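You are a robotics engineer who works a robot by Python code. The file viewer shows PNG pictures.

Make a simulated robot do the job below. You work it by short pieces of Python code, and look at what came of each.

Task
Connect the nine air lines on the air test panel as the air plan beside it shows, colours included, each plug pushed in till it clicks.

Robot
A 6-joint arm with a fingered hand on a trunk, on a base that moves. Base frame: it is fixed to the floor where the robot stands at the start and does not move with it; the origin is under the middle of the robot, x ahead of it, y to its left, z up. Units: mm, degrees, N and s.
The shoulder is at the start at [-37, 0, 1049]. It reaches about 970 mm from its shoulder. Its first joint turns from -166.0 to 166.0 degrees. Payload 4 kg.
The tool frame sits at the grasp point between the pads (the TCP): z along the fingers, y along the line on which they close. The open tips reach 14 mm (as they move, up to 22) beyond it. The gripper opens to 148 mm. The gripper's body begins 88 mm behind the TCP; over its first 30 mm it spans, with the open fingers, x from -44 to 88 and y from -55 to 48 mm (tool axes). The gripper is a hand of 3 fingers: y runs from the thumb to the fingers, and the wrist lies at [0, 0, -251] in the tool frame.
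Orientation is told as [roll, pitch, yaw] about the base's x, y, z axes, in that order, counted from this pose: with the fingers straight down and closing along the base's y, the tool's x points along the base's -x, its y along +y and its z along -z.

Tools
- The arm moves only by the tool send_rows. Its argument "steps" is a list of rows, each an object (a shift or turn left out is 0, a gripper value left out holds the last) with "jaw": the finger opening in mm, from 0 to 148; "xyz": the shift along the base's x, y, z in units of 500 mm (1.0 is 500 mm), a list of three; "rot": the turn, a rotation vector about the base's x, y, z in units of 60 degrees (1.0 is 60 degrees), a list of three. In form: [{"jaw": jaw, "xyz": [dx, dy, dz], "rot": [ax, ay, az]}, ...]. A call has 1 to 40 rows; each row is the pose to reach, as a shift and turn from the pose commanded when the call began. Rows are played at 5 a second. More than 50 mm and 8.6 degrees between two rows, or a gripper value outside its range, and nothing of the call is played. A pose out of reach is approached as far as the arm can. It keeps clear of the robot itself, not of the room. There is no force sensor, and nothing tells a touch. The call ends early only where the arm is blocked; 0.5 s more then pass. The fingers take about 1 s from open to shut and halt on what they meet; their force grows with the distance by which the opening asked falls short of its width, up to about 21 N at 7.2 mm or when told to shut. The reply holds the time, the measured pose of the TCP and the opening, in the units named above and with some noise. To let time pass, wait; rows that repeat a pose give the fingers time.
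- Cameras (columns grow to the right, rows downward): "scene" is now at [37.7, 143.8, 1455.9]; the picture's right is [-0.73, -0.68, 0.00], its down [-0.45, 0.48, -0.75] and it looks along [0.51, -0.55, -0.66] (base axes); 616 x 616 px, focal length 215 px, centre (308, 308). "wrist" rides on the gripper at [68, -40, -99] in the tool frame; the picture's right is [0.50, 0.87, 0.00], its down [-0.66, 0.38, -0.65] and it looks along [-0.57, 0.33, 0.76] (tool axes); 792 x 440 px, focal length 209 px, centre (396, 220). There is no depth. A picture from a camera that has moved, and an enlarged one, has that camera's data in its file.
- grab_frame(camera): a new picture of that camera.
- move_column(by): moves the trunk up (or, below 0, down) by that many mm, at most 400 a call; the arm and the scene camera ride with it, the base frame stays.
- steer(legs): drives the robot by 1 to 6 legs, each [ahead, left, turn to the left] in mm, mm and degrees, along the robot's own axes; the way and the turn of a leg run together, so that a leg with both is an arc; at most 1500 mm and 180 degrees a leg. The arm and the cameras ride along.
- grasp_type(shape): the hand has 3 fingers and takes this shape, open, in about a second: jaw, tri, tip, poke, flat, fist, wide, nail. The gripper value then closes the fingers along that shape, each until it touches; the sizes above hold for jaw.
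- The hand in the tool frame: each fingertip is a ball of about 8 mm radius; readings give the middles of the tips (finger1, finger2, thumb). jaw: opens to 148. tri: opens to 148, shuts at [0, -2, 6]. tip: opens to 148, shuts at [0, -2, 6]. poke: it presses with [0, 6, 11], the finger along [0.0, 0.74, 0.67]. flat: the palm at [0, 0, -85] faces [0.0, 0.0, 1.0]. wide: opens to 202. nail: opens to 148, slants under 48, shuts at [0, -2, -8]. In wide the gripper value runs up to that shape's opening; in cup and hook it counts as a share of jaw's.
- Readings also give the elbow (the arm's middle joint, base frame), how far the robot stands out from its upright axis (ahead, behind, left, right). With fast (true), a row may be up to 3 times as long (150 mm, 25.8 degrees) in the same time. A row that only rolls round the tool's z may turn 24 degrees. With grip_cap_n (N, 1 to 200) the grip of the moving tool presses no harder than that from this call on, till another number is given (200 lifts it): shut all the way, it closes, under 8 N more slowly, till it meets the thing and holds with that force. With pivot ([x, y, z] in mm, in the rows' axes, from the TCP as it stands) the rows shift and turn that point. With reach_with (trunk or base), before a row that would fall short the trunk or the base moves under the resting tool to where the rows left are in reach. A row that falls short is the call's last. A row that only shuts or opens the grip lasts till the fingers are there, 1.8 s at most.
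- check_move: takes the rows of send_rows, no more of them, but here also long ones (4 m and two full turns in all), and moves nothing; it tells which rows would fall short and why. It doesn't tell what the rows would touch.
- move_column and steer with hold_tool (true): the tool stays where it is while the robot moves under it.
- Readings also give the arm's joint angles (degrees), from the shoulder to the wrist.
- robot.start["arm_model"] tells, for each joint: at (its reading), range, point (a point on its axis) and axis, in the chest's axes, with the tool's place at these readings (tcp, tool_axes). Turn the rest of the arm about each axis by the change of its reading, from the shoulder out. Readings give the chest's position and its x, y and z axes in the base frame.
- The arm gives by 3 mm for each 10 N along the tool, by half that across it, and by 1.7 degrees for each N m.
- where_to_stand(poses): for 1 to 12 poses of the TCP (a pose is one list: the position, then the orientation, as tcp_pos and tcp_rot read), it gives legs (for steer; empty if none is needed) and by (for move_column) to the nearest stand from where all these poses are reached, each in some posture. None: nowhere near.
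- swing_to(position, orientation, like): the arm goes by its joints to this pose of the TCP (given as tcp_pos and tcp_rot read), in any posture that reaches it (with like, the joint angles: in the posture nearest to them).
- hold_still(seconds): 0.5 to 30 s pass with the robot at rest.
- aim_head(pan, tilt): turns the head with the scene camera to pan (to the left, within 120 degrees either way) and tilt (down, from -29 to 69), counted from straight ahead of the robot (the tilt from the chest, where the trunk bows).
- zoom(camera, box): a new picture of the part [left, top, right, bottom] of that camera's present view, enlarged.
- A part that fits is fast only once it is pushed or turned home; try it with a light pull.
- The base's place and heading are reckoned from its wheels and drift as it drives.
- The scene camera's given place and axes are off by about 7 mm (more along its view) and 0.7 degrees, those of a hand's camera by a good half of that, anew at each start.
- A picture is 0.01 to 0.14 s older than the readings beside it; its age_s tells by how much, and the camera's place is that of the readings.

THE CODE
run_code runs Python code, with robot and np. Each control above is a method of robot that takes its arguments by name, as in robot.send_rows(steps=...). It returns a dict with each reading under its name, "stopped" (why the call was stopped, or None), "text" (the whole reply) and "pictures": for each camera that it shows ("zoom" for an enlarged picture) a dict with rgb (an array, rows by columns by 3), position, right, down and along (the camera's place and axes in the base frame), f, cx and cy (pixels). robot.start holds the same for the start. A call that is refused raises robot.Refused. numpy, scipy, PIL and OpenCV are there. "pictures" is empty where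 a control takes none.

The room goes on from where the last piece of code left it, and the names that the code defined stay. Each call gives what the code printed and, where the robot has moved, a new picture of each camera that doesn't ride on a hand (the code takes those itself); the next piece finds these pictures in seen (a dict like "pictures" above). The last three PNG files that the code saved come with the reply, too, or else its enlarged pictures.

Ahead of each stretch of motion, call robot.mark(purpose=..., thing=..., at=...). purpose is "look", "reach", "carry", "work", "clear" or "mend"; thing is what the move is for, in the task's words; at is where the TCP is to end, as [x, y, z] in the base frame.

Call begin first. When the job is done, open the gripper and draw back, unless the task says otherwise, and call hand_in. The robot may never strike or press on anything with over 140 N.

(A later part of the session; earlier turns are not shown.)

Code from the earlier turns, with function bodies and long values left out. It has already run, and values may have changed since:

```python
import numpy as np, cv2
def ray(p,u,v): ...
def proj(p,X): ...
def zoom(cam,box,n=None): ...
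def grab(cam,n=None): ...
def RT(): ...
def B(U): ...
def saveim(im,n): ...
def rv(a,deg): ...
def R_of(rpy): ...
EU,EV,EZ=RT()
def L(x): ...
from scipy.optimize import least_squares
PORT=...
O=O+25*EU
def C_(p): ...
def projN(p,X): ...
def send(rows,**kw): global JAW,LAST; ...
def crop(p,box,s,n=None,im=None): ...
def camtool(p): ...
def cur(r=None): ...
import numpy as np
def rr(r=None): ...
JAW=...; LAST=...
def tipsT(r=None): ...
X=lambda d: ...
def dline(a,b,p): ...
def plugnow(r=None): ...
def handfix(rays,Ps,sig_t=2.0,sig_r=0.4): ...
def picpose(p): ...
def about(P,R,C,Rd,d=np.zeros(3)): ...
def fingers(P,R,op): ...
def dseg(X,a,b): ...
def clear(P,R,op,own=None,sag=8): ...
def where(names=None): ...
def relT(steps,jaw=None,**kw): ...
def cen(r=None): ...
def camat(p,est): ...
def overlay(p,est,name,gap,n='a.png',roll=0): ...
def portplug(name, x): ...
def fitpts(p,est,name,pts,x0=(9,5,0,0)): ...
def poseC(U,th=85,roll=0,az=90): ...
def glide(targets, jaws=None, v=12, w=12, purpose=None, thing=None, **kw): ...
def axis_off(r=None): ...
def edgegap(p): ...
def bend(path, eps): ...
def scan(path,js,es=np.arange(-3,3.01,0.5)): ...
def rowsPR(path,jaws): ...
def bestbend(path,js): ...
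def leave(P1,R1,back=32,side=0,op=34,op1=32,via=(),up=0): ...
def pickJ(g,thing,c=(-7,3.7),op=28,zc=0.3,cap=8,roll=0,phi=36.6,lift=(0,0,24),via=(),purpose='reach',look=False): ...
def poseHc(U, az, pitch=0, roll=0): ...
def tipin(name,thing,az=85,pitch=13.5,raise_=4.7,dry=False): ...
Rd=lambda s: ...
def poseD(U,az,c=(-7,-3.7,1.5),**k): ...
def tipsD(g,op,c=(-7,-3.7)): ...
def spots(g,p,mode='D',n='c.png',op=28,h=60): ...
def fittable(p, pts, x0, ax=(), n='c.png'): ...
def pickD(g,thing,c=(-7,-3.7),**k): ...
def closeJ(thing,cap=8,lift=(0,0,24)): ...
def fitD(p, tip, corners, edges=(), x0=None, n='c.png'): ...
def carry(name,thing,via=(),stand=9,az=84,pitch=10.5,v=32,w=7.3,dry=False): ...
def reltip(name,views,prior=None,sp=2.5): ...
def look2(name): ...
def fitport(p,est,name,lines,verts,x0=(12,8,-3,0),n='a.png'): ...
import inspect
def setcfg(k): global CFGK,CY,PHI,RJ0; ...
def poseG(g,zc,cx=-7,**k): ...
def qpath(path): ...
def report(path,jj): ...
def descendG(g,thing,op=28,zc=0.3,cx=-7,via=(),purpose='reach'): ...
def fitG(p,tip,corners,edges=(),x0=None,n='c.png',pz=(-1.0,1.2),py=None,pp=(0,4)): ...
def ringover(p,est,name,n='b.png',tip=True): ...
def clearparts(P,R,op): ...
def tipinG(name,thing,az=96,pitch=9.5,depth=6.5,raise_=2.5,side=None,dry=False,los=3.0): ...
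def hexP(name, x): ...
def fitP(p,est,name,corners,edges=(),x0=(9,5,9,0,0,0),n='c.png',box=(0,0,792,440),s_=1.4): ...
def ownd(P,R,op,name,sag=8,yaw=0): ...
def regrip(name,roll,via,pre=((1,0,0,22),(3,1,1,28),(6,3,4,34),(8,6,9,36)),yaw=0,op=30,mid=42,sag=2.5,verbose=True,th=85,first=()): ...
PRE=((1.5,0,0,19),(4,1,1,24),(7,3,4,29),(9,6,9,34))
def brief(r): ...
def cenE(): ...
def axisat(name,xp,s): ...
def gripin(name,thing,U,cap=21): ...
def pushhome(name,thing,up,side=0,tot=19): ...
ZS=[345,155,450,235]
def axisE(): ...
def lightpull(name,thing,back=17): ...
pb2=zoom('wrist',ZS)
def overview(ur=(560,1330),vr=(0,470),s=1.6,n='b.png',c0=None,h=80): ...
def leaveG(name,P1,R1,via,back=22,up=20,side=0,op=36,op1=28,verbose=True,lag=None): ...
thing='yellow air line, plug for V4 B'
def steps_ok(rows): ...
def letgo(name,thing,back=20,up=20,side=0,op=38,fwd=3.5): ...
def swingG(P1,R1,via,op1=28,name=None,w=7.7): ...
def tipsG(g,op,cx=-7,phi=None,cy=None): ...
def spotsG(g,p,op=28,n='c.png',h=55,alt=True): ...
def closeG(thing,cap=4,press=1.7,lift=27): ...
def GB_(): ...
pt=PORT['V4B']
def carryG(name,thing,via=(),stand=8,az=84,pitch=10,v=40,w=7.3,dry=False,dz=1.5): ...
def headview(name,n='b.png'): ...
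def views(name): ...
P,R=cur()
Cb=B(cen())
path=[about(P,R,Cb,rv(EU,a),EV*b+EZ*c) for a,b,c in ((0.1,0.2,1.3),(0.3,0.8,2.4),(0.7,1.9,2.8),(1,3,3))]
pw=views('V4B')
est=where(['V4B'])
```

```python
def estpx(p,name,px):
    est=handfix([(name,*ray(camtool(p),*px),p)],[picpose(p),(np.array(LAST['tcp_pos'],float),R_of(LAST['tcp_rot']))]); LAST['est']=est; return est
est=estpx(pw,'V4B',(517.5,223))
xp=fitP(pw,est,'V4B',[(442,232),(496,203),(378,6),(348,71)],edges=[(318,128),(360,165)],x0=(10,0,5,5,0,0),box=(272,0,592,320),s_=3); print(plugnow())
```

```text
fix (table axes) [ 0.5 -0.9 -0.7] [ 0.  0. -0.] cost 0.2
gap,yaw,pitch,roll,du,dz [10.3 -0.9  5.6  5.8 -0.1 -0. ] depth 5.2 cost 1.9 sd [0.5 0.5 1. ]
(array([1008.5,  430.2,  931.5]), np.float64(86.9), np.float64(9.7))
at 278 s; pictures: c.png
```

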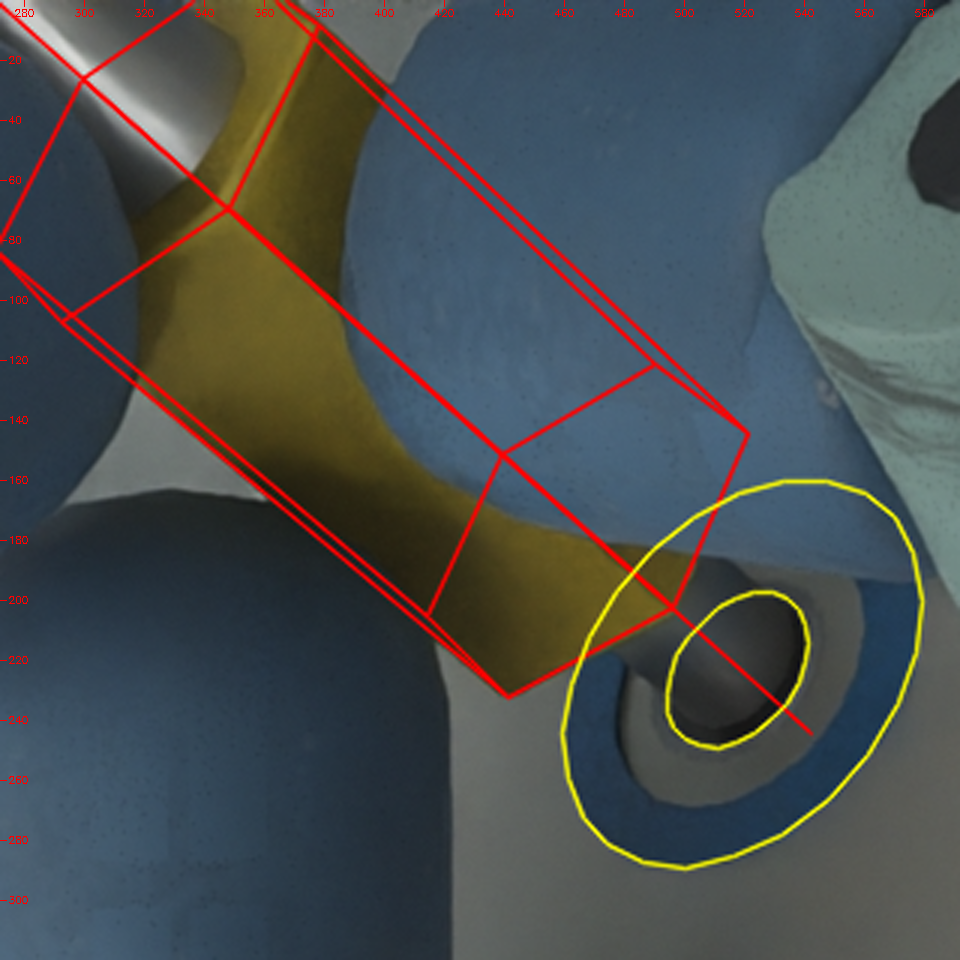

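```python
def nbd(P,R,op,names):
    # least gap from the fingers to the neighbours' hoses (taken as leaving straight and drooping)
    F=fingers(P,R,op); Xp,rad=F[...,:3],F[...,3]; out=[]
    for n in names:
        K=PORT[n]+np.array([[0,-28,0],[0,-40,0],[0,-65,-5],[0,-90,-20],[0,-115,-45]])
        out.append(min((dseg(Xp,K[i],K[i+1])-rad-2.5).min() for i in range(4)))
    return round(min(out),0)
pp,rows=regrip('V4B',-22,[(-1,-44,31),(-5,-41,30),(-5,-35,16)],pre=PRE,yaw=-1,mid=38,first=[EV*1.5+EZ*0.8])
print([nbd(x[0],x[1],r_['jaw'],['V4A']) for x,r_ in zip(pp,rows)],[clear(x[0],x[1],r_['jaw'])['seated'] for x,r_ in zip(pp,rows)],steps_ok(rows))
```

```text
....++++.....
rows 20 q1 [ 31.  60. 112. -11. -82.  41.] {'panel': -2.1, 'cam': 95.5, 'seated': 8.6, 'table': 22.6}
[  3. -26.   6.] 5 0.3 [-5. -2. -5.] [14. 21.  4.]
[  3. -26.   6.] 19 -2.9 [-0.  2. -1.] [18. 27.  2.]
[  3. -27.   7.] 24 -2.1 [3. 5. 1.] [19. 29.  3.]
[  3. -29.  10.] 29 0.1 [7. 9. 3.] [21. 32.  5.]
[  3. -32.  15.] 34 4.2 [12. 14.  8.] [24. 35.  9.]
[  4. -35.  18.] 34 9.7 [14. 18. 10.] [25. 35. 12.]
[  3. -38.  22.] 35 16.2 [18. 23. 13.] [28. 37. 14.]
[  2. -40.  25.] 35 20.2 [22. 27. 14.] [31. 39. 15.]
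[  1. -41.  27.] 36 23.1 [25. 30. 13.] [34. 40. 14.]
[ -1. -41.  27.] 36 23.2 [26. 30. 12.] [36. 40. 13.]
[ -4. -38.  26.] 37 19.3 [29. 29.  7.] [40. 39.  8.]
[ -5. -35.  24.] 37 16.1 [29. 27.  1.] [42. 37.  3.]
[ -5. -32.  20.] 38 13.4 [26. 23. -3.] [41. 34. -1.]
[ -5. -31.  15.] 38 12.2 [24. 18. -2.] [39. 30. -1.]
[ -4. -30.  11.] 38 12.6 [22. 15. -0.] [37. 26.  3.]
[ -3. -30.   8.] 38 13.5 [19. 13.  2.] [35. 24.  7.]
[ -2. -29.   5.] 38 14.8 [17. 11.  4.] [32. 22. 11.]
[ -1. -29.   1.] 36 16.6 [14. 10.  5.] [28. 20. 13.]
[ -0. -29.  -1.] 33 18.7 [10.  9.  6.] [24. 19. 14.]
[ -0. -29.  -3.] 30 19.6 [8. 8. 5.] [22. 18. 14.]
[np.float64(19.0), np.float64(15.0), np.float64(14.0), np.float64(14.0), np.float64(16.0), np.float64(19.0), np.float64(22.0), np.float64(24.0), np.float64(26.0), np.float64(26.0), np.float64(26.0), np.float64(24.0), np.float64(18.0), np.float64(11.0), np.float64(5.0), np.float64(2.0), np.float64(0.0), np.float64(0.0), np.float64(0.0), np.float64(1.0)] [np.float64(13.8), np.float64(9.3), np.float64(8.6), np.float64(9.4), np.float64(11.8), np.float64(14.5), np.float64(17.9), np.float64(20.2), np.float64(21.7), np.float64(22.2), np.float64(21.2), np.float64(21.0), np.float64(19.8), np.float64(18.9), np.float64(19.2), np.float64(19.9), np.float64(21.0), np.float64(21.4), np.float64(21.2), np.float64(21.2)] True
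at 278 s; pictures: scene
```

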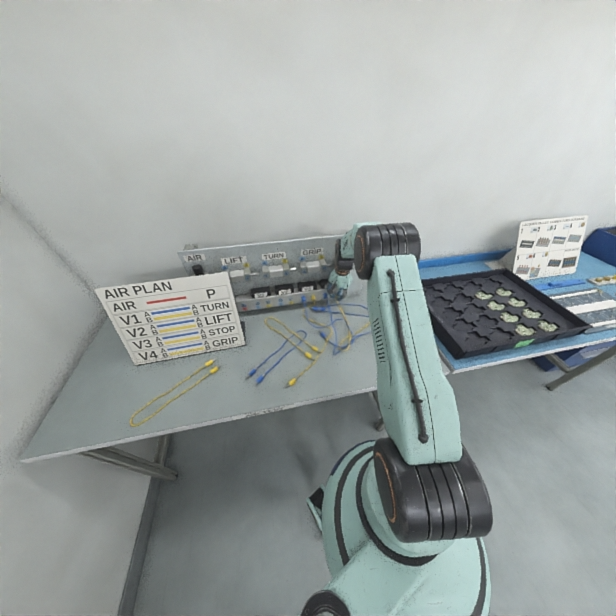

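```python
from scipy import ndimage as ndi
def colmask(p,col):
    im=p['rgb'].astype(int); R_,G_,B_=im[...,0],im[...,1],im[...,2]
    return {'y':(R_>B_+45)&(G_>B_+35),'b':(B_>R_+60)&(B_>G_+38),'r':(R_>G_+50)&(R_>B_+50)}[col]
def tracehose(name,col,pics,n=16,step=8,start=37,show=True,ang=0.55):
    # follow a hose from its port, step by step, by the distance to its pixels in two views
    D=[]
    for q in pics:
        m=colmask(q,col); D.append(ndi.distance_transform_edt(~m)-ndi.distance_transform_edt(m))
    def cost(U):
        XB=U@RT()+O; c=0
        for q,d in zip(pics,D):
            px=projN(q,XB); z=(XB-q['position'])@q['along']
            v=ndi.map_coordinates(d,[px[:,1]-.5,px[:,0]-.5],order=1,cval=np.nan)*z/q['f']; c=c+np.where(np.isnan(v)|(z<5),0,np.clip(v,-2,3))
        return c
    rng=np.random.default_rng(0); N=3000; Pth=np.tile(PORT[name]+[0,-start,0],(N,1,1)); Dv=np.tile([0,-1.,0],(N,1)); Cs=np.zeros(N)
    for i in range(n):
        k=np.repeat(np.arange(len(Pth)),max(1,30000//len(Pth))); e=rng.normal(0,0.2,(len(k),3)); d=Dv[k]+e+[0,0,-0.05]; d/=np.linalg.norm(d,axis=1)[:,None]
        U=Pth[k,-1]+d*step; c=Cs[k]+cost(U)+4*(e**2).sum(1)+np.maximum(0,852-U[:,2]); b=np.argsort(c)[:1500]
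        Pth=np.concatenate([Pth[k[b]],U[b,None]],1); Dv=d[b]; Cs=c[b]
    H_=Pth[0]
    if show:
        for q,nm in zip(pics,('a.png','b.png')):
            im=q['rgb'].copy()
            for px in projN(q,H_@RT()+O): cv2.circle(im,(int(px[0]),int(px[1])),2,(255,0,0),-1)
            saveim(im,nm)
    return H_
Wd=grab('wrist'); S=grab('scene'); c=proj(C_(S),B([980,330,890])); ph=zoom('scene',[c[0]-30,c[1]-30,c[0]+30,c[1]+30])
HA=tracehose('V4A','b',[camat(Wd,cur()),C_(ph)]); print((HA-PORT['V4A']).round(0))
```

```text
[[   0.  -37.    0.]
 [  -0.  -45.   -0.]
 [  -1.  -53.   -1.]
 [  -1.  -61.   -2.]
 [  -1.  -69.   -4.]
 [  -1.  -76.   -7.]
 [  -1.  -84.   -9.]
 [  -1.  -92.  -11.]
 [  -1.  -99.  -13.]
 [  -1. -107.  -16.]
 [  -2. -114.  -20.]
 [  -4. -121.  -23.]
 [  -4. -128.  -27.]
 [  -4. -134.  -32.]
 [  -4. -140.  -37.]
 [  -3. -146.  -42.]
 [  -1. -153.  -47.]]
at 278 s; pictures: a.png, b.png
```

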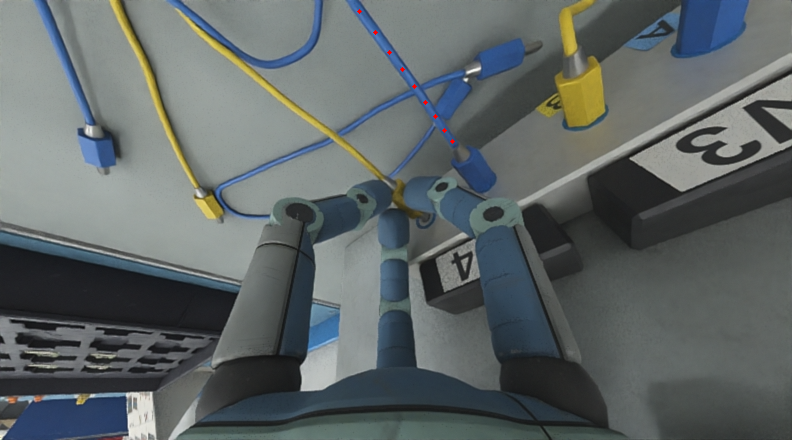

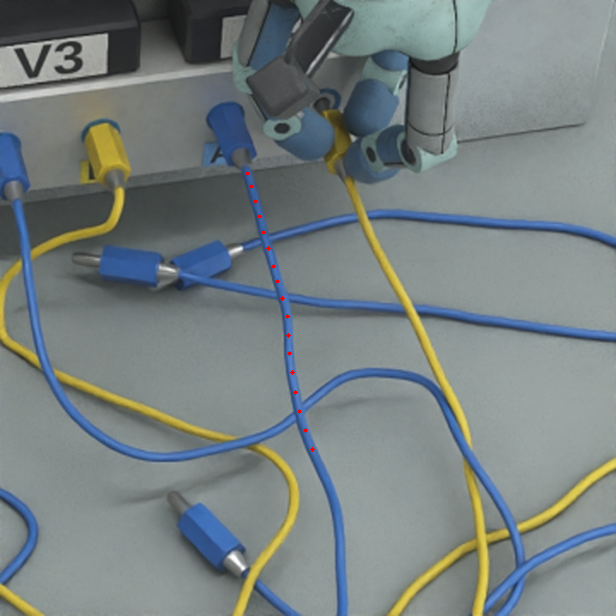

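```python
exec(inspect.getsource(ownd).replace('sag+18','sag+7').replace('sag+35','sag+15'))
exec(inspect.getsource(nbd).replace('[0,-65,-5],[0,-90,-20],[0,-115,-45]','[0,-69,-4],[0,-100,-13],[0,-128,-27]'))
VIAD=[(-1,-43,33),(-8,-42,35),(-12,-39,27),(-9,-34,13)]
pp,rows=regrip('V4B',-22,VIAD,pre=PRE,yaw=-1,mid=38,first=[EV*1.5+EZ*0.8])
print([float(nbd(x[0],x[1],r_['jaw'],['V4A'])) for x,r_ in zip(pp,rows)],steps_ok(rows))
```

```text
....++++.....
rows 20 q1 [ 31.  60. 112. -11. -82.  41.] {'panel': -2.1, 'cam': 95.5, 'seated': 8.6, 'table': 22.6}
[  3. -26.   6.] 5 0.3 [-5. -2. -5.] [14. 21.  4.]
[  3. -26.   6.] 19 -2.9 [-0.  2. -1.] [18. 27.  2.]
[  3. -27.   7.] 24 -2.1 [3. 5. 1.] [19. 29.  3.]
[  3. -29.  10.] 29 0.1 [7. 9. 3.] [21. 32.  5.]
[  3. -32.  15.] 34 4.2 [12. 14.  8.] [24. 35.  9.]
[  4. -34.  18.] 34 9.2 [14. 18. 10.] [25. 36. 11.]
[  4. -37.  22.] 35 15.3 [18. 24. 13.] [28. 38. 13.]
[  2. -39.  26.] 35 19.5 [22. 28. 14.] [32. 40. 14.]
[ -0. -40.  29.] 36 23.1 [27. 31. 14.] [37. 42. 14.]
[ -3. -40.  30.] 36 22.9 [30. 32. 13.] [40. 42. 13.]
[ -8. -38.  31.] 37 21.3 [35. 32. 12.] [46. 42. 12.]
[-11. -36.  26.] 37 18.1 [34. 27.  7.] [46. 37.  8.]
[-12. -34.  21.] 38 15.4 [32. 21.  4.] [45. 32.  5.]
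[-11. -32.  17.] 38 13.3 [29. 17.  3.] [43. 28.  5.]
[ -9. -30.  12.] 38 12.3 [26. 13.  3.] [41. 24.  7.]
[ -7. -29.   8.] 38 12.8 [22. 10.  4.] [38. 22. 10.]
[ -6. -29.   5.] 38 13.9 [19.  9.  6.] [34. 20. 13.]
[ -3. -28.   2.] 36 16.0 [15.  8.  7.] [30. 19. 13.]
[ -1. -29.  -1.] 33 18.4 [10.  8.  6.] [24. 19. 10.]
[ -0. -29.  -3.] 30 19.6 [8. 8. 5.] [22. 18.  9.]
[19.0, 15.0, 14.0, 14.0, 16.0, 19.0, 22.0, 25.0, 27.0, 28.0, 28.0, 18.0, 10.0, 3.0, 1.0, -0.0, -0.0, 1.0, 4.0, 5.0] True
at 278 s; pictures: scene
```

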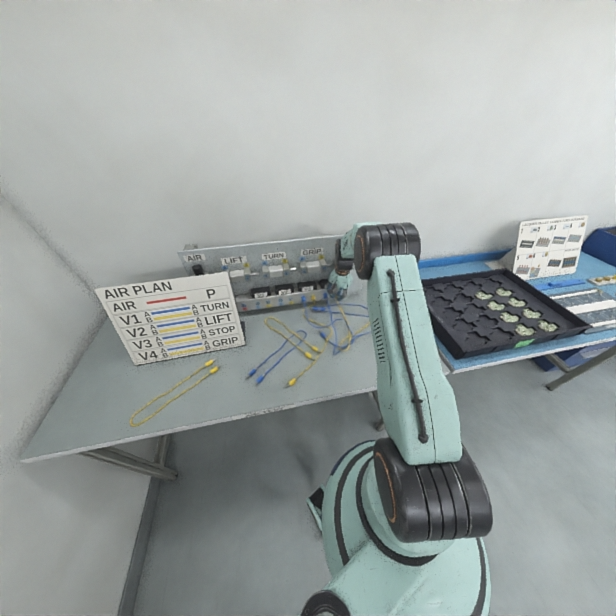

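```python
robot.mark(purpose='reach',thing=thing+' (in-line grip to push it home)',at=L(pp[-1][0]))
send(rows); print(cen()-pt)
Wd=grab('wrist','b.png'); pw=zoom('wrist',ZS); crop(pw,(260,60,560,400),2.8,'a.png')
```

```text
stop None t 282.7 cen [1005.1  397.2  924.9] op 28.8 q [31, 60, 0, 112, -11, -81, 41]
[ -1.2 -24.8  -1.3]
at 283 s; pictures: scene, b.png, a.png
```

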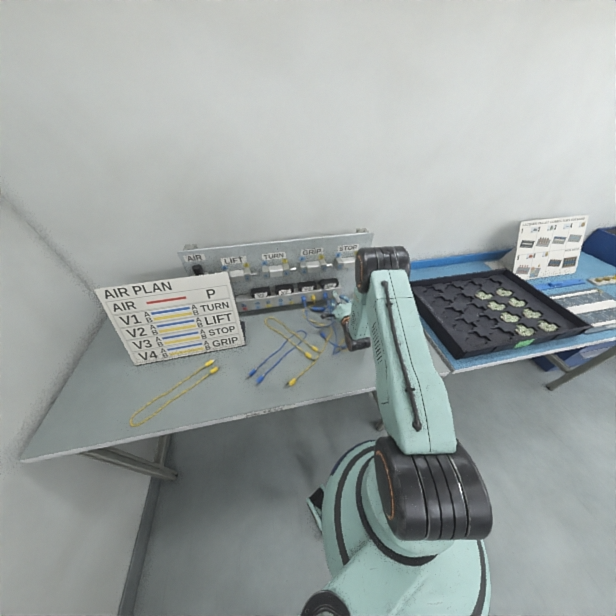

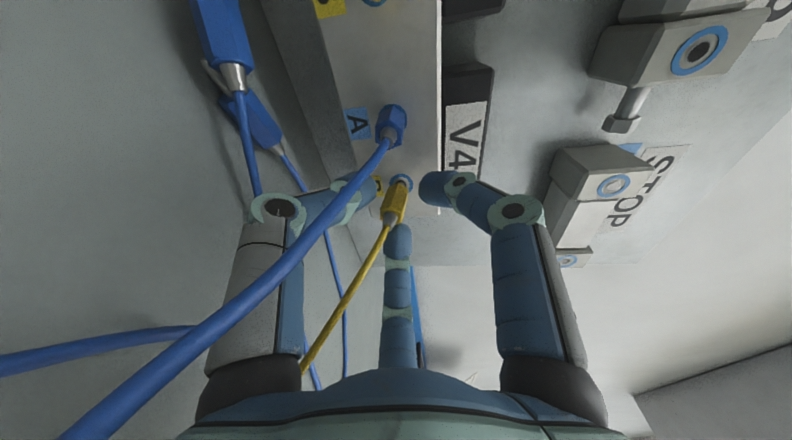

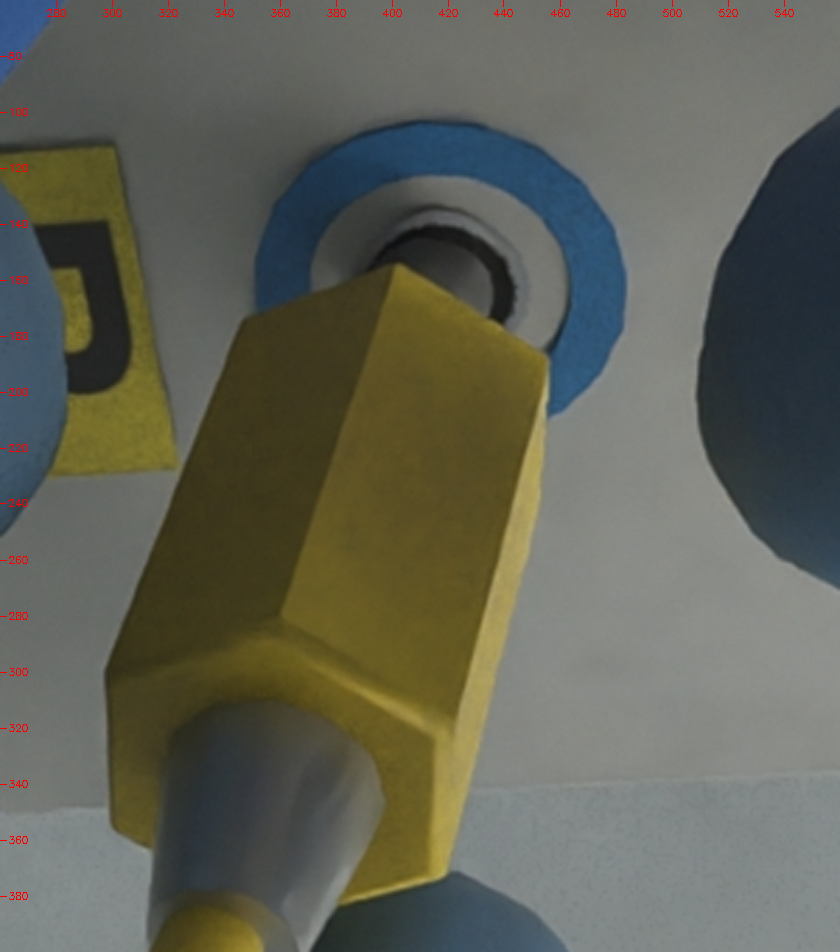

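```python
est=where(['V4B','GB','SA','SB'])
xp=fitP(pw,est,'V4B',[(346,174),(402,154),(456,187),(298,298),(360,283),(421,319),(419,374),(300,357)],x0=(10,0,8,0,0,0),box=(260,60,560,400),s_=2.8)
print(cenE()-pt, axisat('V4B',xp,28)-pt)
gripin('V4B',thing,axisat('V4B',xp,28))
pa=zoom('wrist',ZS,'a.png')
est=where(['GB','SA','SB','V4B']); ax,rad=axisE(); print((ax-pt).round(1),rad)
```

```text
V4B [-0.4  0.   1.1] 0.39 0.19
GB [-0.2 -0.   0.8] 0.83 0.42
SA [-0.3 -0.   0.8] 0.81 -0.03
SB [-0.2 -0.   1.2] 0.69 0.09
fix (table axes) [ 0.1 -0.4 -0.6] [ 0.1 -0.  -0. ] cost 0.1
gap,yaw,pitch,roll,du,dz [10.3  0.1  6.1  9.1 -0.3 -0.3] depth 5.2 cost 5.6 sd [0.5 0.5 0.3]
[ -0.9 -26.5  -1. ] [ -0.2 -27.8  -3.3]
shift [ 0.7 -1.3 -2.3]
stop None t 284.8 cen [1006.5  394.6  922.7] op 11.3 q [31, 60, 0, 112, -11, -82, 41]
('r', array([11.8, 14.1, 11.9]), 'z', array([5.5, 5. , 5.2]), 'op', 11.3) [  0.2 -27.4  -3.4]
GB [-0.4 -0.   0. ] 0.82 0.42
SA [-0.4 -0.  -0.1] 0.8 -0.03
SB [-0.3 -0.  -0. ] 0.79 0.14
V4B [-0.8  0.  -0.2] 0.37 0.26
fix (table axes) [0.2 0.  0. ] [-0.  0. -0.] cost 0.0
[  1.3 -27.5  -3.9] 12.526427012322387
at 285 s; pictures: scene, c.png, a.png
```

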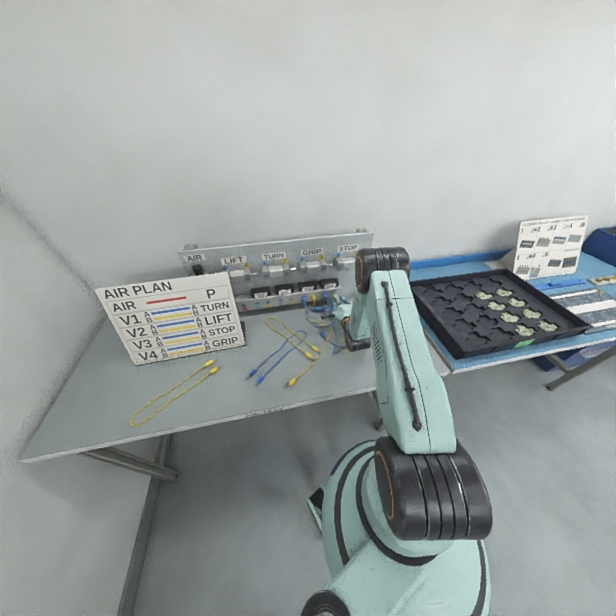

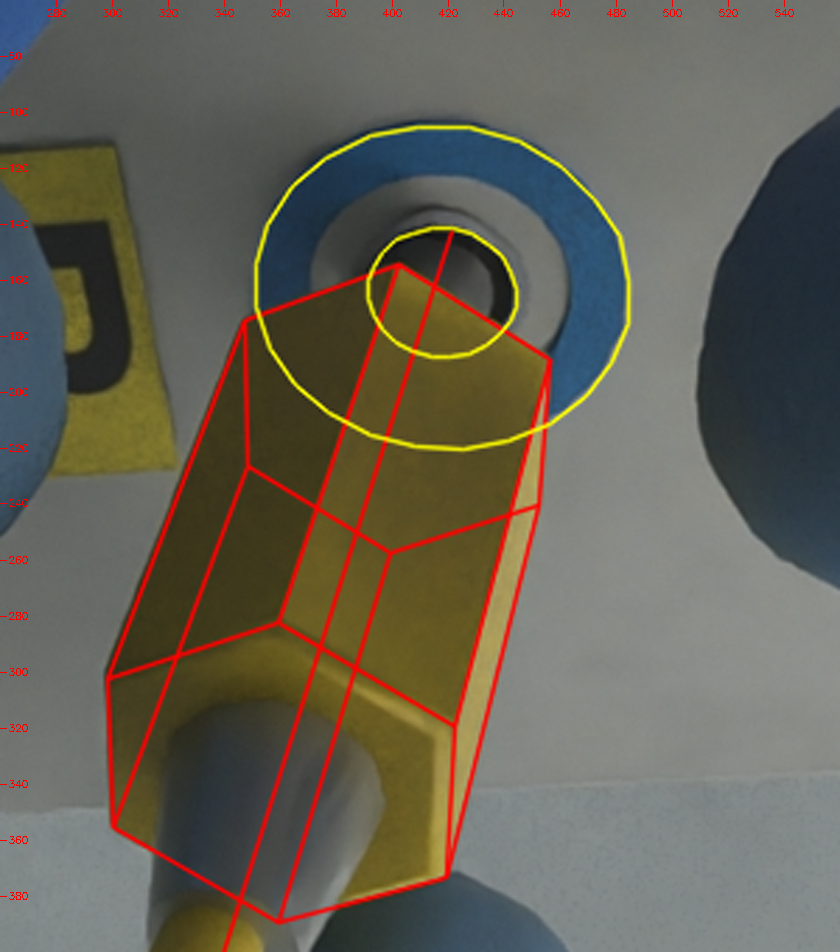

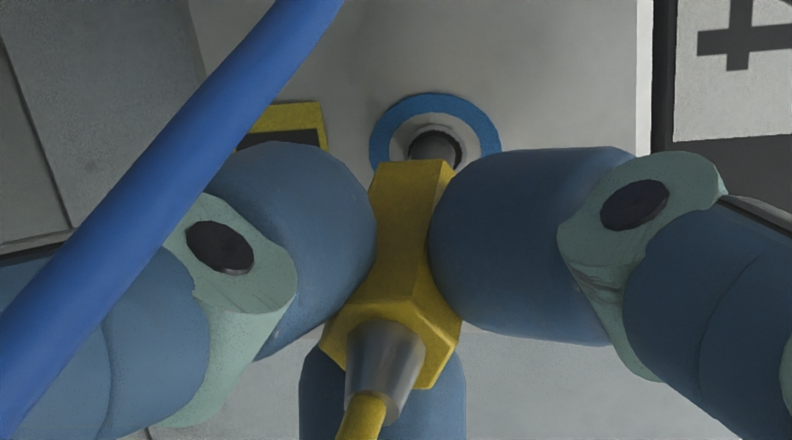

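```python
def pushhome(name,thing,up,side=0,tot=25.5):
    c0=cen()
    robot.mark(purpose='work',thing=thing,at=L(cur()[0]+EV*12+EZ*up))
    st=[(0.3,0.6),(1.5,1),(5,1),(10,1),(15,1),(tot-5.5,1),(tot-1.5,1),(tot,1)]
    relT([(side*b,a,up*b) for a,b in st],0); m=cen()-c0; print(rr(),'moved',m.round(1),'lag',round(tot-m[1],1),(cen()-PORT[name]).round(1)); return tot-m[1]
def seat(name,thing,ax,tot=25.5,k=0.9):
    d=PORT[name]-ax
    lag=pushhome(name,thing,k*d[2],k*d[0],tot)
    if lag<10: relT([(0,(11.5-lag)*0.7,0),(0,11.5-lag,0)],0); lag=11; print('more',(cen()-PORT[name]).round(1))
    pb=zoom('wrist',ZS); crop(pb,(260,80,540,380),2.5,'b.png')
    if cen()[1]-PORT[name][1]<-18.5: print('not deep enough'); return
    lightpull(name,thing,lag+7)
    pc=zoom('wrist',ZS); crop(pc,(260,80,540,380),2.5,'a.png')
seat('V4B',thing,ax)
```

```text
stop None t 286.7 cen [1005.3  408.3  925.6] op 13.2 q [31, 60, 0, 109, -10, -79, 42]
('r', array([11.5, 13.5, 10.9]), 'z', array([4.5, 4.2, 5.5]), 'op', 13.2) moved [-1.2 13.7  3. ] lag 11.8 [ -1.  -13.7  -0.5]
stop None t 287.9 cen [1005.4  404.6  924.8] op 12.6 q [31, 60, 0, 110, -11, -80, 42]
('r', array([11.9, 14.4, 10.9]), 'z', array([4.3, 4.7, 5.5]), 'op', 12.6) moved [ 0.1 -3.7 -0.9] [ -0.9 -17.4  -1.4]
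at 288 s; pictures: scene, b.png, a.png
```

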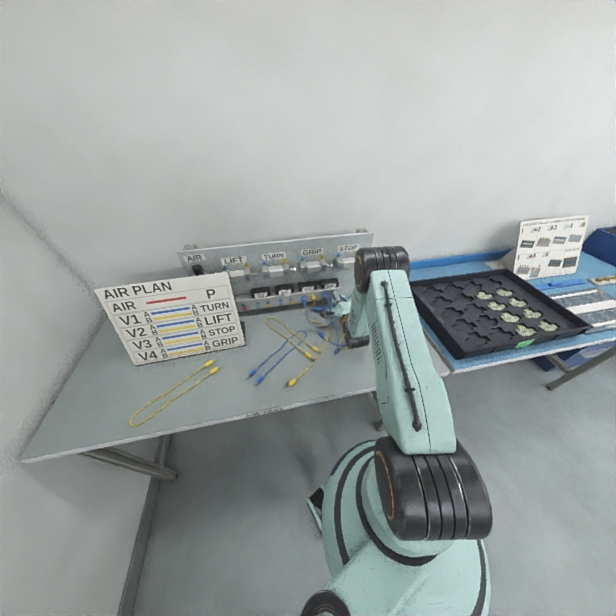

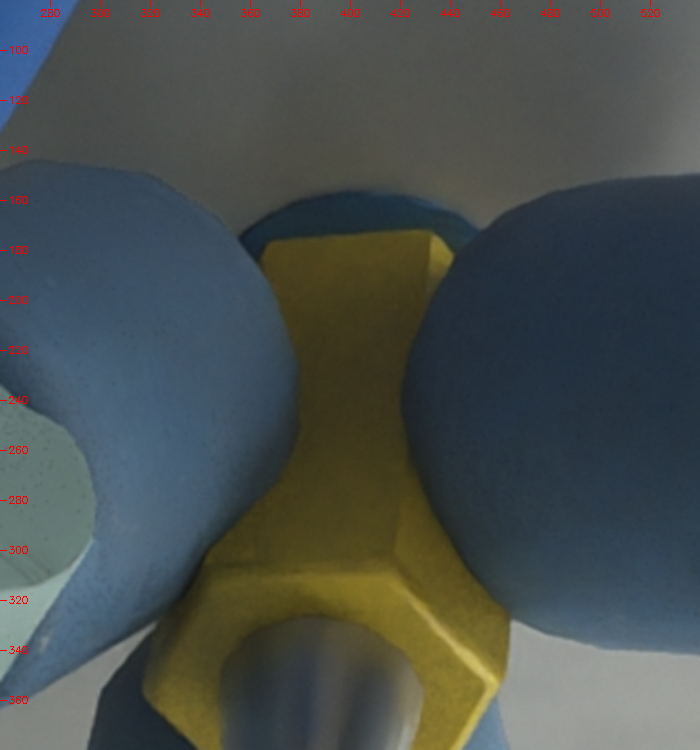

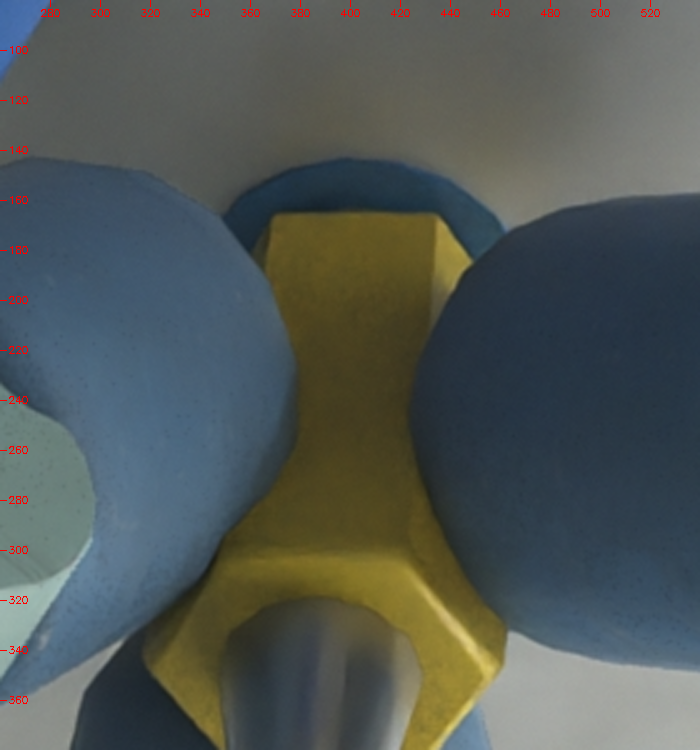

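```python
c0=cen(); relT([(0,-2,0),(0,-3.2,0)],0); print(rr(),(cen()-c0).round(1))
pc=zoom('wrist',ZS); crop(pc,(260,80,540,380),2.5,'a.png')
```

```text
stop None t 288.8 cen [1006.   402.2  925.6] op 12.6 q [31, 60, 0, 111, -11, -80, 41]
('r', array([11.4, 14.4, 10.9]), 'z', array([4.3, 4.7, 5.5]), 'op', 12.6) [ 0.6 -2.4  0.8]
at 289 s; pictures: scene, a.png
```

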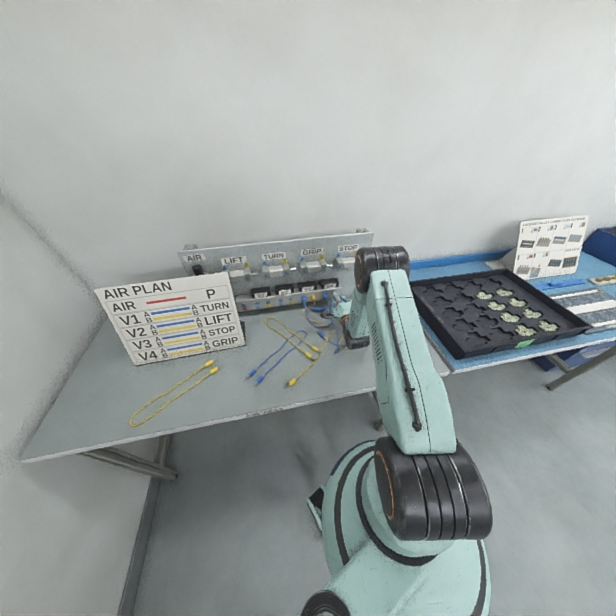

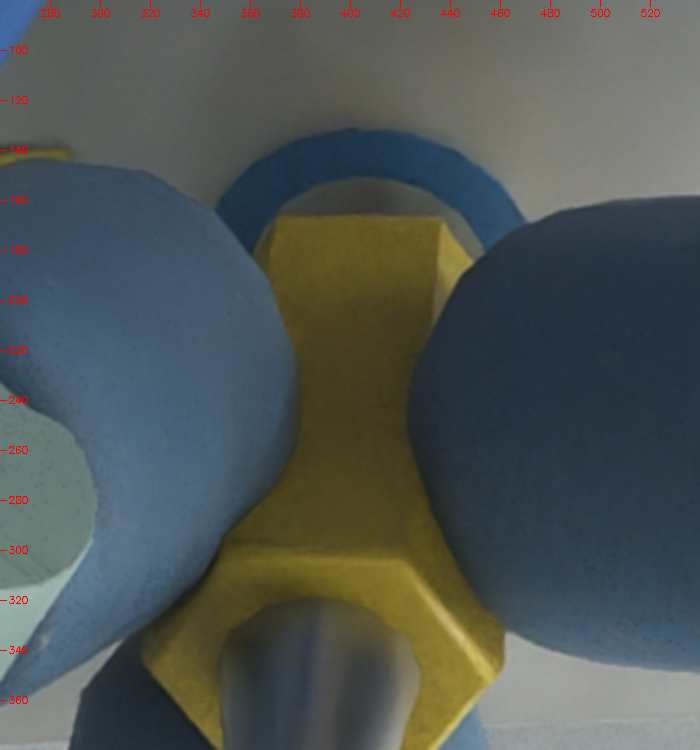

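```python
est=where(['GB','SA','SB']); ax,rad=axisE(); print((ax-pt).round(1),rad)
d=pt-ax
robot.mark(purpose='work',thing=thing,at=L(cur()[0]+EV*7))
c0=cen(); relT([(d[0]*0.7*b,a,d[2]*0.7*b) for a,b in ((4,0.5),(10,1),(16,1),(21,1),(25,1),(27.5,1))],0); print(rr(),(cen()-c0).round(1),(cen()-pt).round(1))
pb=zoom('wrist',ZS); crop(pb,(260,80,540,380),2.5,'b.png')
```

```text
GB [ 0.7  0.  -1. ] 0.83 0.47
SA [ 0.5 -0.  -1.2] 0.81 -0.05
SB [ 0.4  0.  -1.2] 0.8 0.16
fix (table axes) [-0.6 -0.2  0.7] [-0.1 -0.   0. ] cost 0.2
[  1.2 -20.4  -0.5] 12.19901837693246
stop None t 290.3 cen [1005.2  407.5  925.3] op 13.9 q [31, 60, 0, 109, -10, -78, 42]
('r', array([10.8, 13.2, 10.9]), 'z', array([3.7, 4.5, 5.5]), 'op', 13.9) [-0.8  5.3 -0.2] [ -1.1 -14.5  -0.8]
at 290 s; pictures: scene, b.png
```

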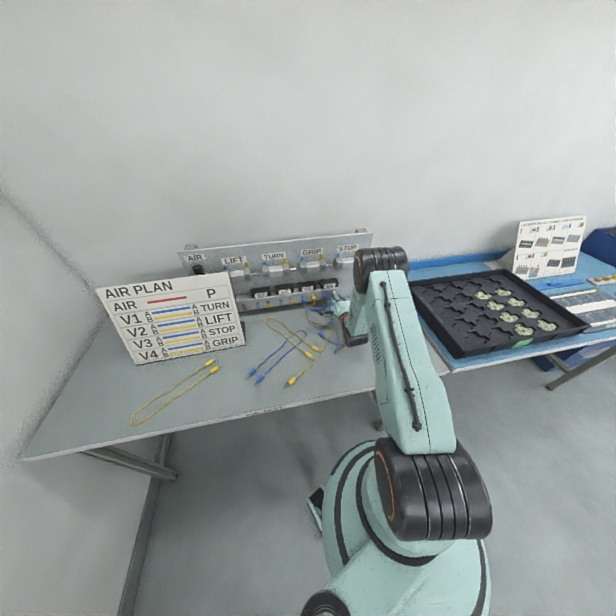

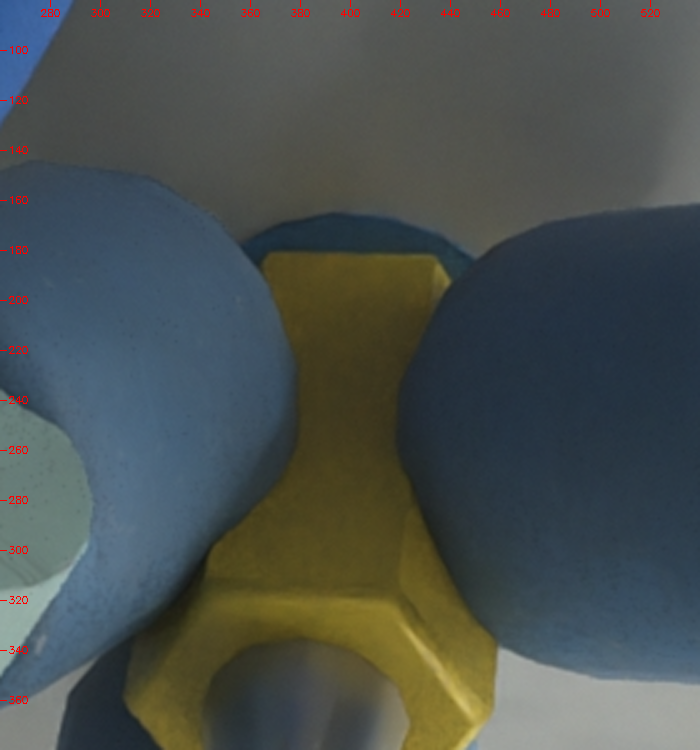

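```python
lightpull('V4B',thing,27.5)
pc=zoom('wrist',ZS); crop(pc,(260,80,540,380),2.5,'a.png')
```

```text
stop None t 291.4 cen [1005.3  402.8  925.4] op 11.7 q [31, 60, 0, 111, -11, -80, 41]
('r', array([10.5, 14.2, 10.9]), 'z', array([4. , 4. , 5.5]), 'op', 11.7) moved [ 0.1 -4.8  0. ] [ -1.1 -19.2  -0.7]
at 291 s; pictures: scene, a.png
```

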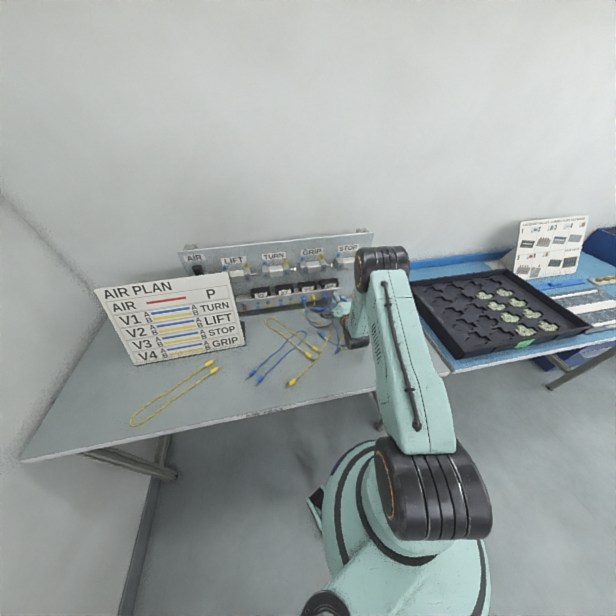

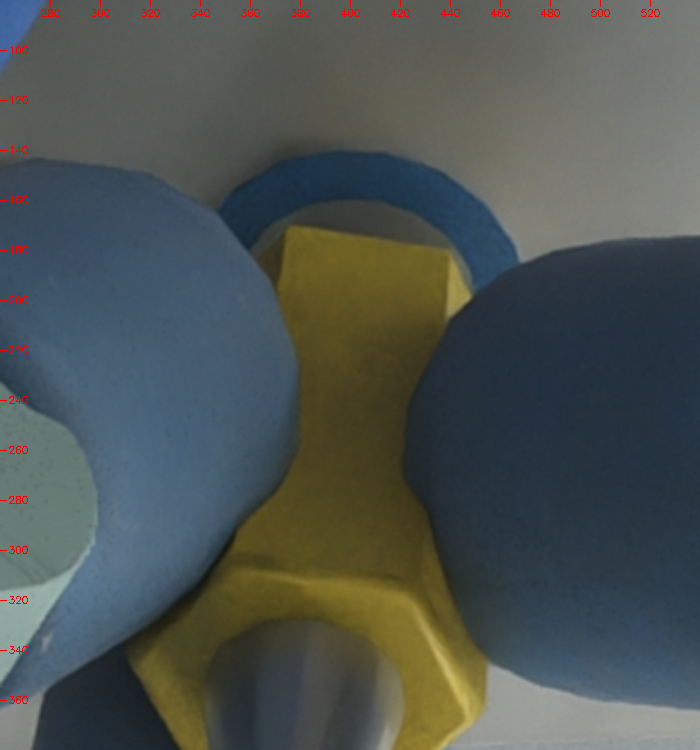

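```python
def estpic(p,name,px): return handfix([(name,*ray(camtool(p),*px),p)],[picpose(p)])
def ringfit(p,name,pts):
    # place the hand so that the ring's outer edge runs through the given pixels
    P0,R0=picpose(p); a=np.radians(np.arange(0,360,1)); Xr=B(PORT[name])+8.8*(np.outer(np.cos(a),EU)+np.outer(np.sin(a),EZ)); pts=np.array(pts,float)
    def res(x):
        V=projN(camat(p,(P0+x,R0)),Xr); out=[]
        for c in pts:
            i=np.linalg.norm(V-c,axis=1).argmin(); out.append(dline(V[i-1],V[(i+1)%360],c))
        return np.r_[np.array(out)/0.7,x/1.0]
    s=least_squares(res,np.zeros(3),diff_step=None,x_scale=1.0); print('ring fix',(RT()@s.x).round(1),np.abs(s.fun[:-3]).max().round(1)); return P0+s.x,R0
e=ringfit(pb,'V4B',[(358,178),(375,168.5),(395,165),(420,167.5),(449,183)])
fitP(pb,e,'V4B',[(366,181),(434,182),(341,317),(418,317),(310,358),(458,362)],x0=(1,0,0,30,0,0),box=(260,80,540,420),s_=2.5,n='a.png')
e=ringfit(pb2,'V4A',[(336,162),(360,145),(388,140),(420,145),(444,163),(456,188)])
fitP(pb2,e,'V4A',[(347,163),(413,154),(366,296),(443,286),(483,326),(337,348)],x0=(1,0,0,0,0,0),box=(260,80,540,420),s_=2.5,n='b.png')
```

```text
ring fix [-0.3 -0.3  0. ] 1.6
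gap,yaw,pitch,roll,du,dz [ 0.2  0.3  0.1 34.6 -0.  -0. ] depth 15.3 cost 9.4 sd [0.5 0.6 0.4]
ring fix [ 1.4 -0.3  1.3] 2.4
gap,yaw,pitch,roll,du,dz [ 0.4  0.4  1.   8.8 -0.1  0.1] depth 15.1 cost 2.7 sd [0.5 0.5 0.4]
at 291 s; pictures: a.png, b.png
```

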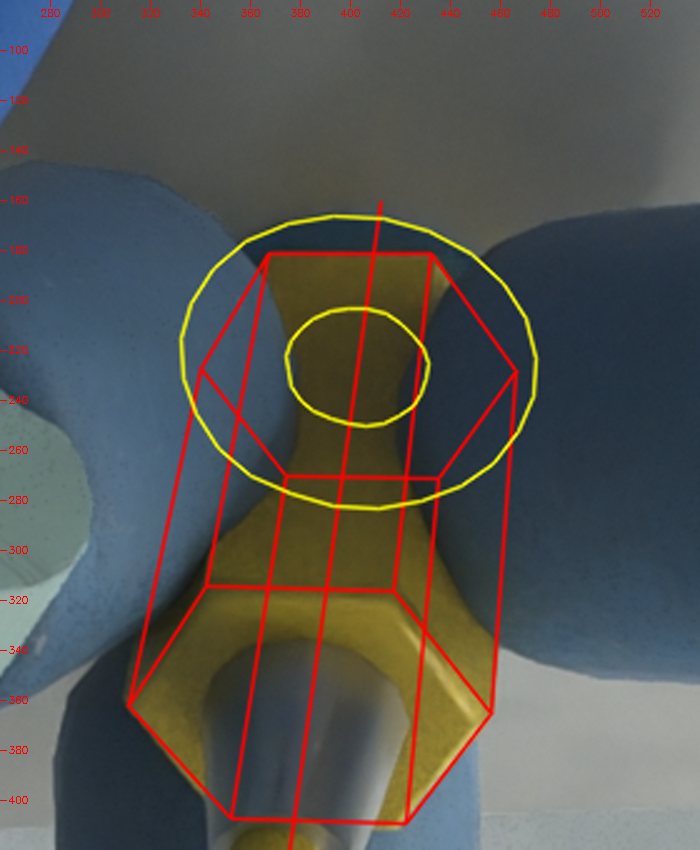

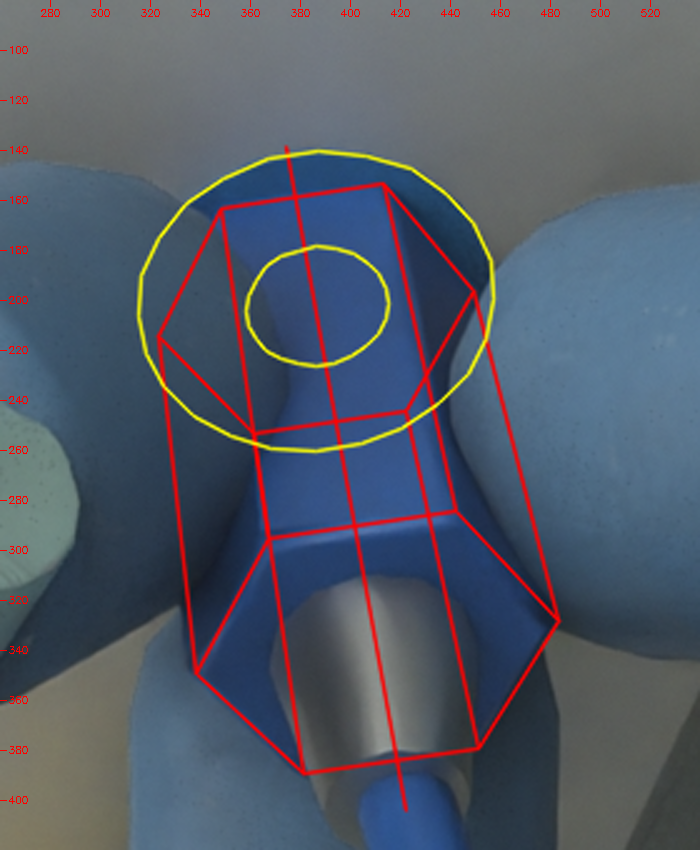

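```python
def gapnow(col='y',p=None):
    p=p or zoom('wrist',ZS); im=p['rgb'].astype(float); x0=402; out=[]
    for x in (x0-6,x0,x0+6):
        c=im[:,x-3:x+4].mean(1); br=(c[:,2]-c[:,0])/(c.sum(1)+20)
        top=next(y for y in range(40,300) if br[y:y+5].min()>0.09)
        yb=(c[:,0]+c[:,1]-2*c[:,2])/(c.sum(1)+20) if col=='y' else None
        e=next(y for y in range(top,330) if yb[y:y+6].min()>0.25)
        sub=lambda s,y,t:y-(s[y]-t)/max(s[y]-s[y-1],1e-6)
        out.append((sub(br,top,0.09),sub(yb,e,0.25)))
    o=np.mean(out,0); return round(o[0],1),round(o[1],1),round(o[1]-o[0],1)
print(gapnow(p=pb),gapnow(p=pc))
robot.mark(purpose='mend',thing=thing,at=L(cur()[0]))
relT([(0,3.5,0),(0,3,0)],[0,22]); est=where(['GB','SA','SB']); print(cenE()-pt,gapnow())
d=RT().T@(pt+[0,-22,0]-cenE())
send([dict(jaw=22,xyz=X(d)),dict(jaw=0,xyz=X(d)),dict(jaw=0,xyz=X(d))],grip_cap_n=21); print(rr(),cen()-pt,gapnow())
cmd=0; LOG=[]
robot.mark(purpose='work',thing=thing,at=L(cur()[0]+EV*8))
for s_ in (2,2,2,2,1.5,1.5,1.5,1.5,2,2):
    cmd+=s_; r=robot.send_rows(steps=[dict(jaw=0,xyz=X(EV*s_))]); LAST=r; gp=gapnow(); LOG.append((cmd,*gp)); print(cmd,gp,(cen()-pt).round(1),rr()[1])
pb=zoom('wrist',ZS); crop(pb,(260,80,540,380),2.5,'b.png')
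```

```text
(np.float64(165.4), np.float64(181.4), np.float64(16.0)) (np.float64(140.2), np.float64(173.1), np.float64(32.9))
stop None t 292.8 cen [1003.8  402.5  926.1] op 21.2 q [31, 60, 0, 111, -11, -80, 41]
GB [-0.  -0.   0.9] 0.79 0.42
SA [ 0.4 -0.   0.7] 0.78 -0.05
SB [1.1 0.  0.8] 0.76 0.15
fix (table axes) [0.2 0.2 0.1] [-0.  0. -0.] cost 0.0
[ -2.2 -20.8   0.3] (np.float64(136.1), np.float64(169.7), np.float64(33.7))
stop None t 294.2 cen [1008.1  400.9  926.1] op 9.9 q [31, 60, 0, 111, -11, -80, 42]
('r', array([12.3, 11.8, 12.4]), 'z', array([4.9, 6.1, 4.5]), 'op', 9.9) [  1.7 -21.   -0.1] (np.float64(115.0), np.float64(148.9), np.float64(33.9))
2 (np.float64(115.5), np.float64(149.5), np.float64(33.9)) [  1.8 -20.9   0.3] [12.3 11.8 12.4]
4 (np.float64(116.0), np.float64(150.1), np.float64(34.1)) [  1.9 -20.6   0.2] [12.3 12.2 12.4]
6 (np.float64(119.0), np.float64(151.4), np.float64(32.4)) [  1.6 -19.5  -0.7] [12.3 12.2 12.4]
8 (np.float64(128.9), np.float64(151.0), np.float64(22.2)) [  1.3 -18.2   0. ] [11.4 12.2 12.4]
9.5 (np.float64(131.4), np.float64(150.7), np.float64(19.3)) [  0.6 -18.3  -0.2] [11.4 12.2 12.4]
11.0 (np.float64(134.2), np.float64(152.3), np.float64(18.1)) [  0.4 -18.   -0.3] [11.4 12.2 12.4]
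12.5 (np.float64(136.1), np.float64(153.1), np.float64(17.0)) [  1.5 -16.8  -0.4] [11.4 12.2 12.4]
14.0 (np.float64(139.5), np.float64(155.6), np.float64(16.2)) [  1.3 -16.5  -0.5] [11.4 12.2 12.4]
16.0 (np.float64(141.1), np.float64(156.8), np.float64(15.7)) [  0.6 -16.3  -0.2] [11.4 12.2 12.4]
18.0 (np.float64(142.5), np.float64(157.8), np.float64(15.3)) [  0.5 -16.   -0.3] [11.4 12.2 12.4]
at 299 s; pictures: scene, b.png
```

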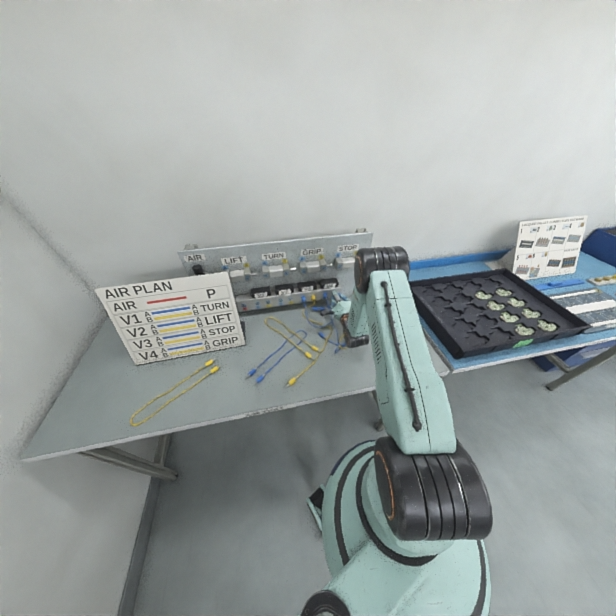

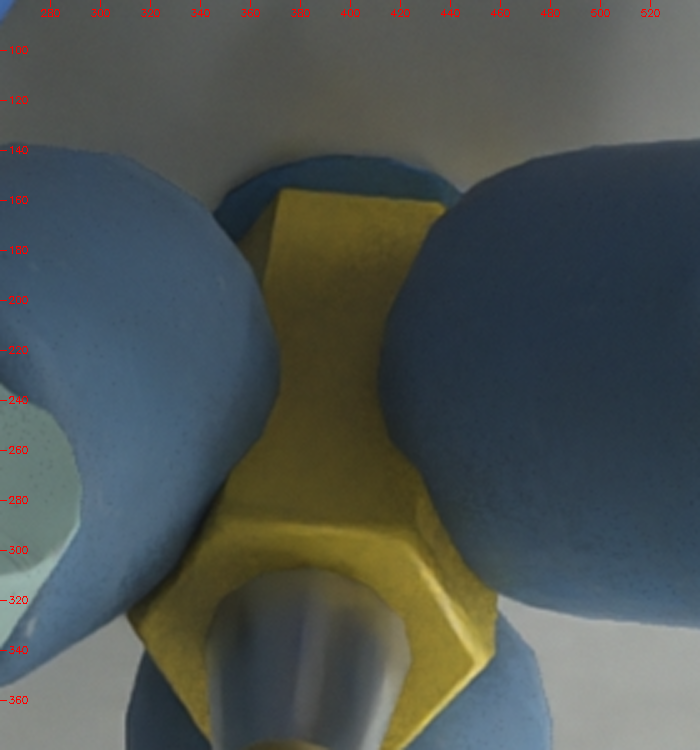

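```python
robot.mark(purpose='work',thing=thing+' (light pull)',at=L(cur()[0]-EV*2))
for s_ in (-8,-5,-3,-1.5,-1.5,-1.2,-1.2):
    cmd+=s_; r=robot.send_rows(steps=[dict(jaw=0,xyz=X(EV*s_))]); LAST=r; gp=gapnow(); LOG.append((cmd,*gp)); print(round(cmd,1),gp,(cen()-pt).round(1),rr()[1])
    if gp[2]>21: break
pc=zoom('wrist',ZS); crop(pc,(260,80,540,380),2.5,'a.png')
```

```text
10.0 (np.float64(139.2), np.float64(155.2), np.float64(15.9)) [  0.6 -16.8  -0.1] [11.4 12.2 12.4]
5.0 (np.float64(136.5), np.float64(151.8), np.float64(15.3)) [  0.9 -17.4  -0.5] [11.4 12.2 12.4]
2.0 (np.float64(133.8), np.float64(149.6), np.float64(15.8)) [  1.  -17.9  -0.6] [11.4 12.2 12.4]
0.5 (np.float64(131.7), np.float64(149.1), np.float64(17.4)) [  0.5 -17.9  -1.3] [11.4 12.2 12.4]
-1.0 (np.float64(125.6), np.float64(148.5), np.float64(22.9)) [ -0.3 -18.9  -0.2] [11.4 12.2 12.4]
at 301 s; pictures: scene, a.png
```

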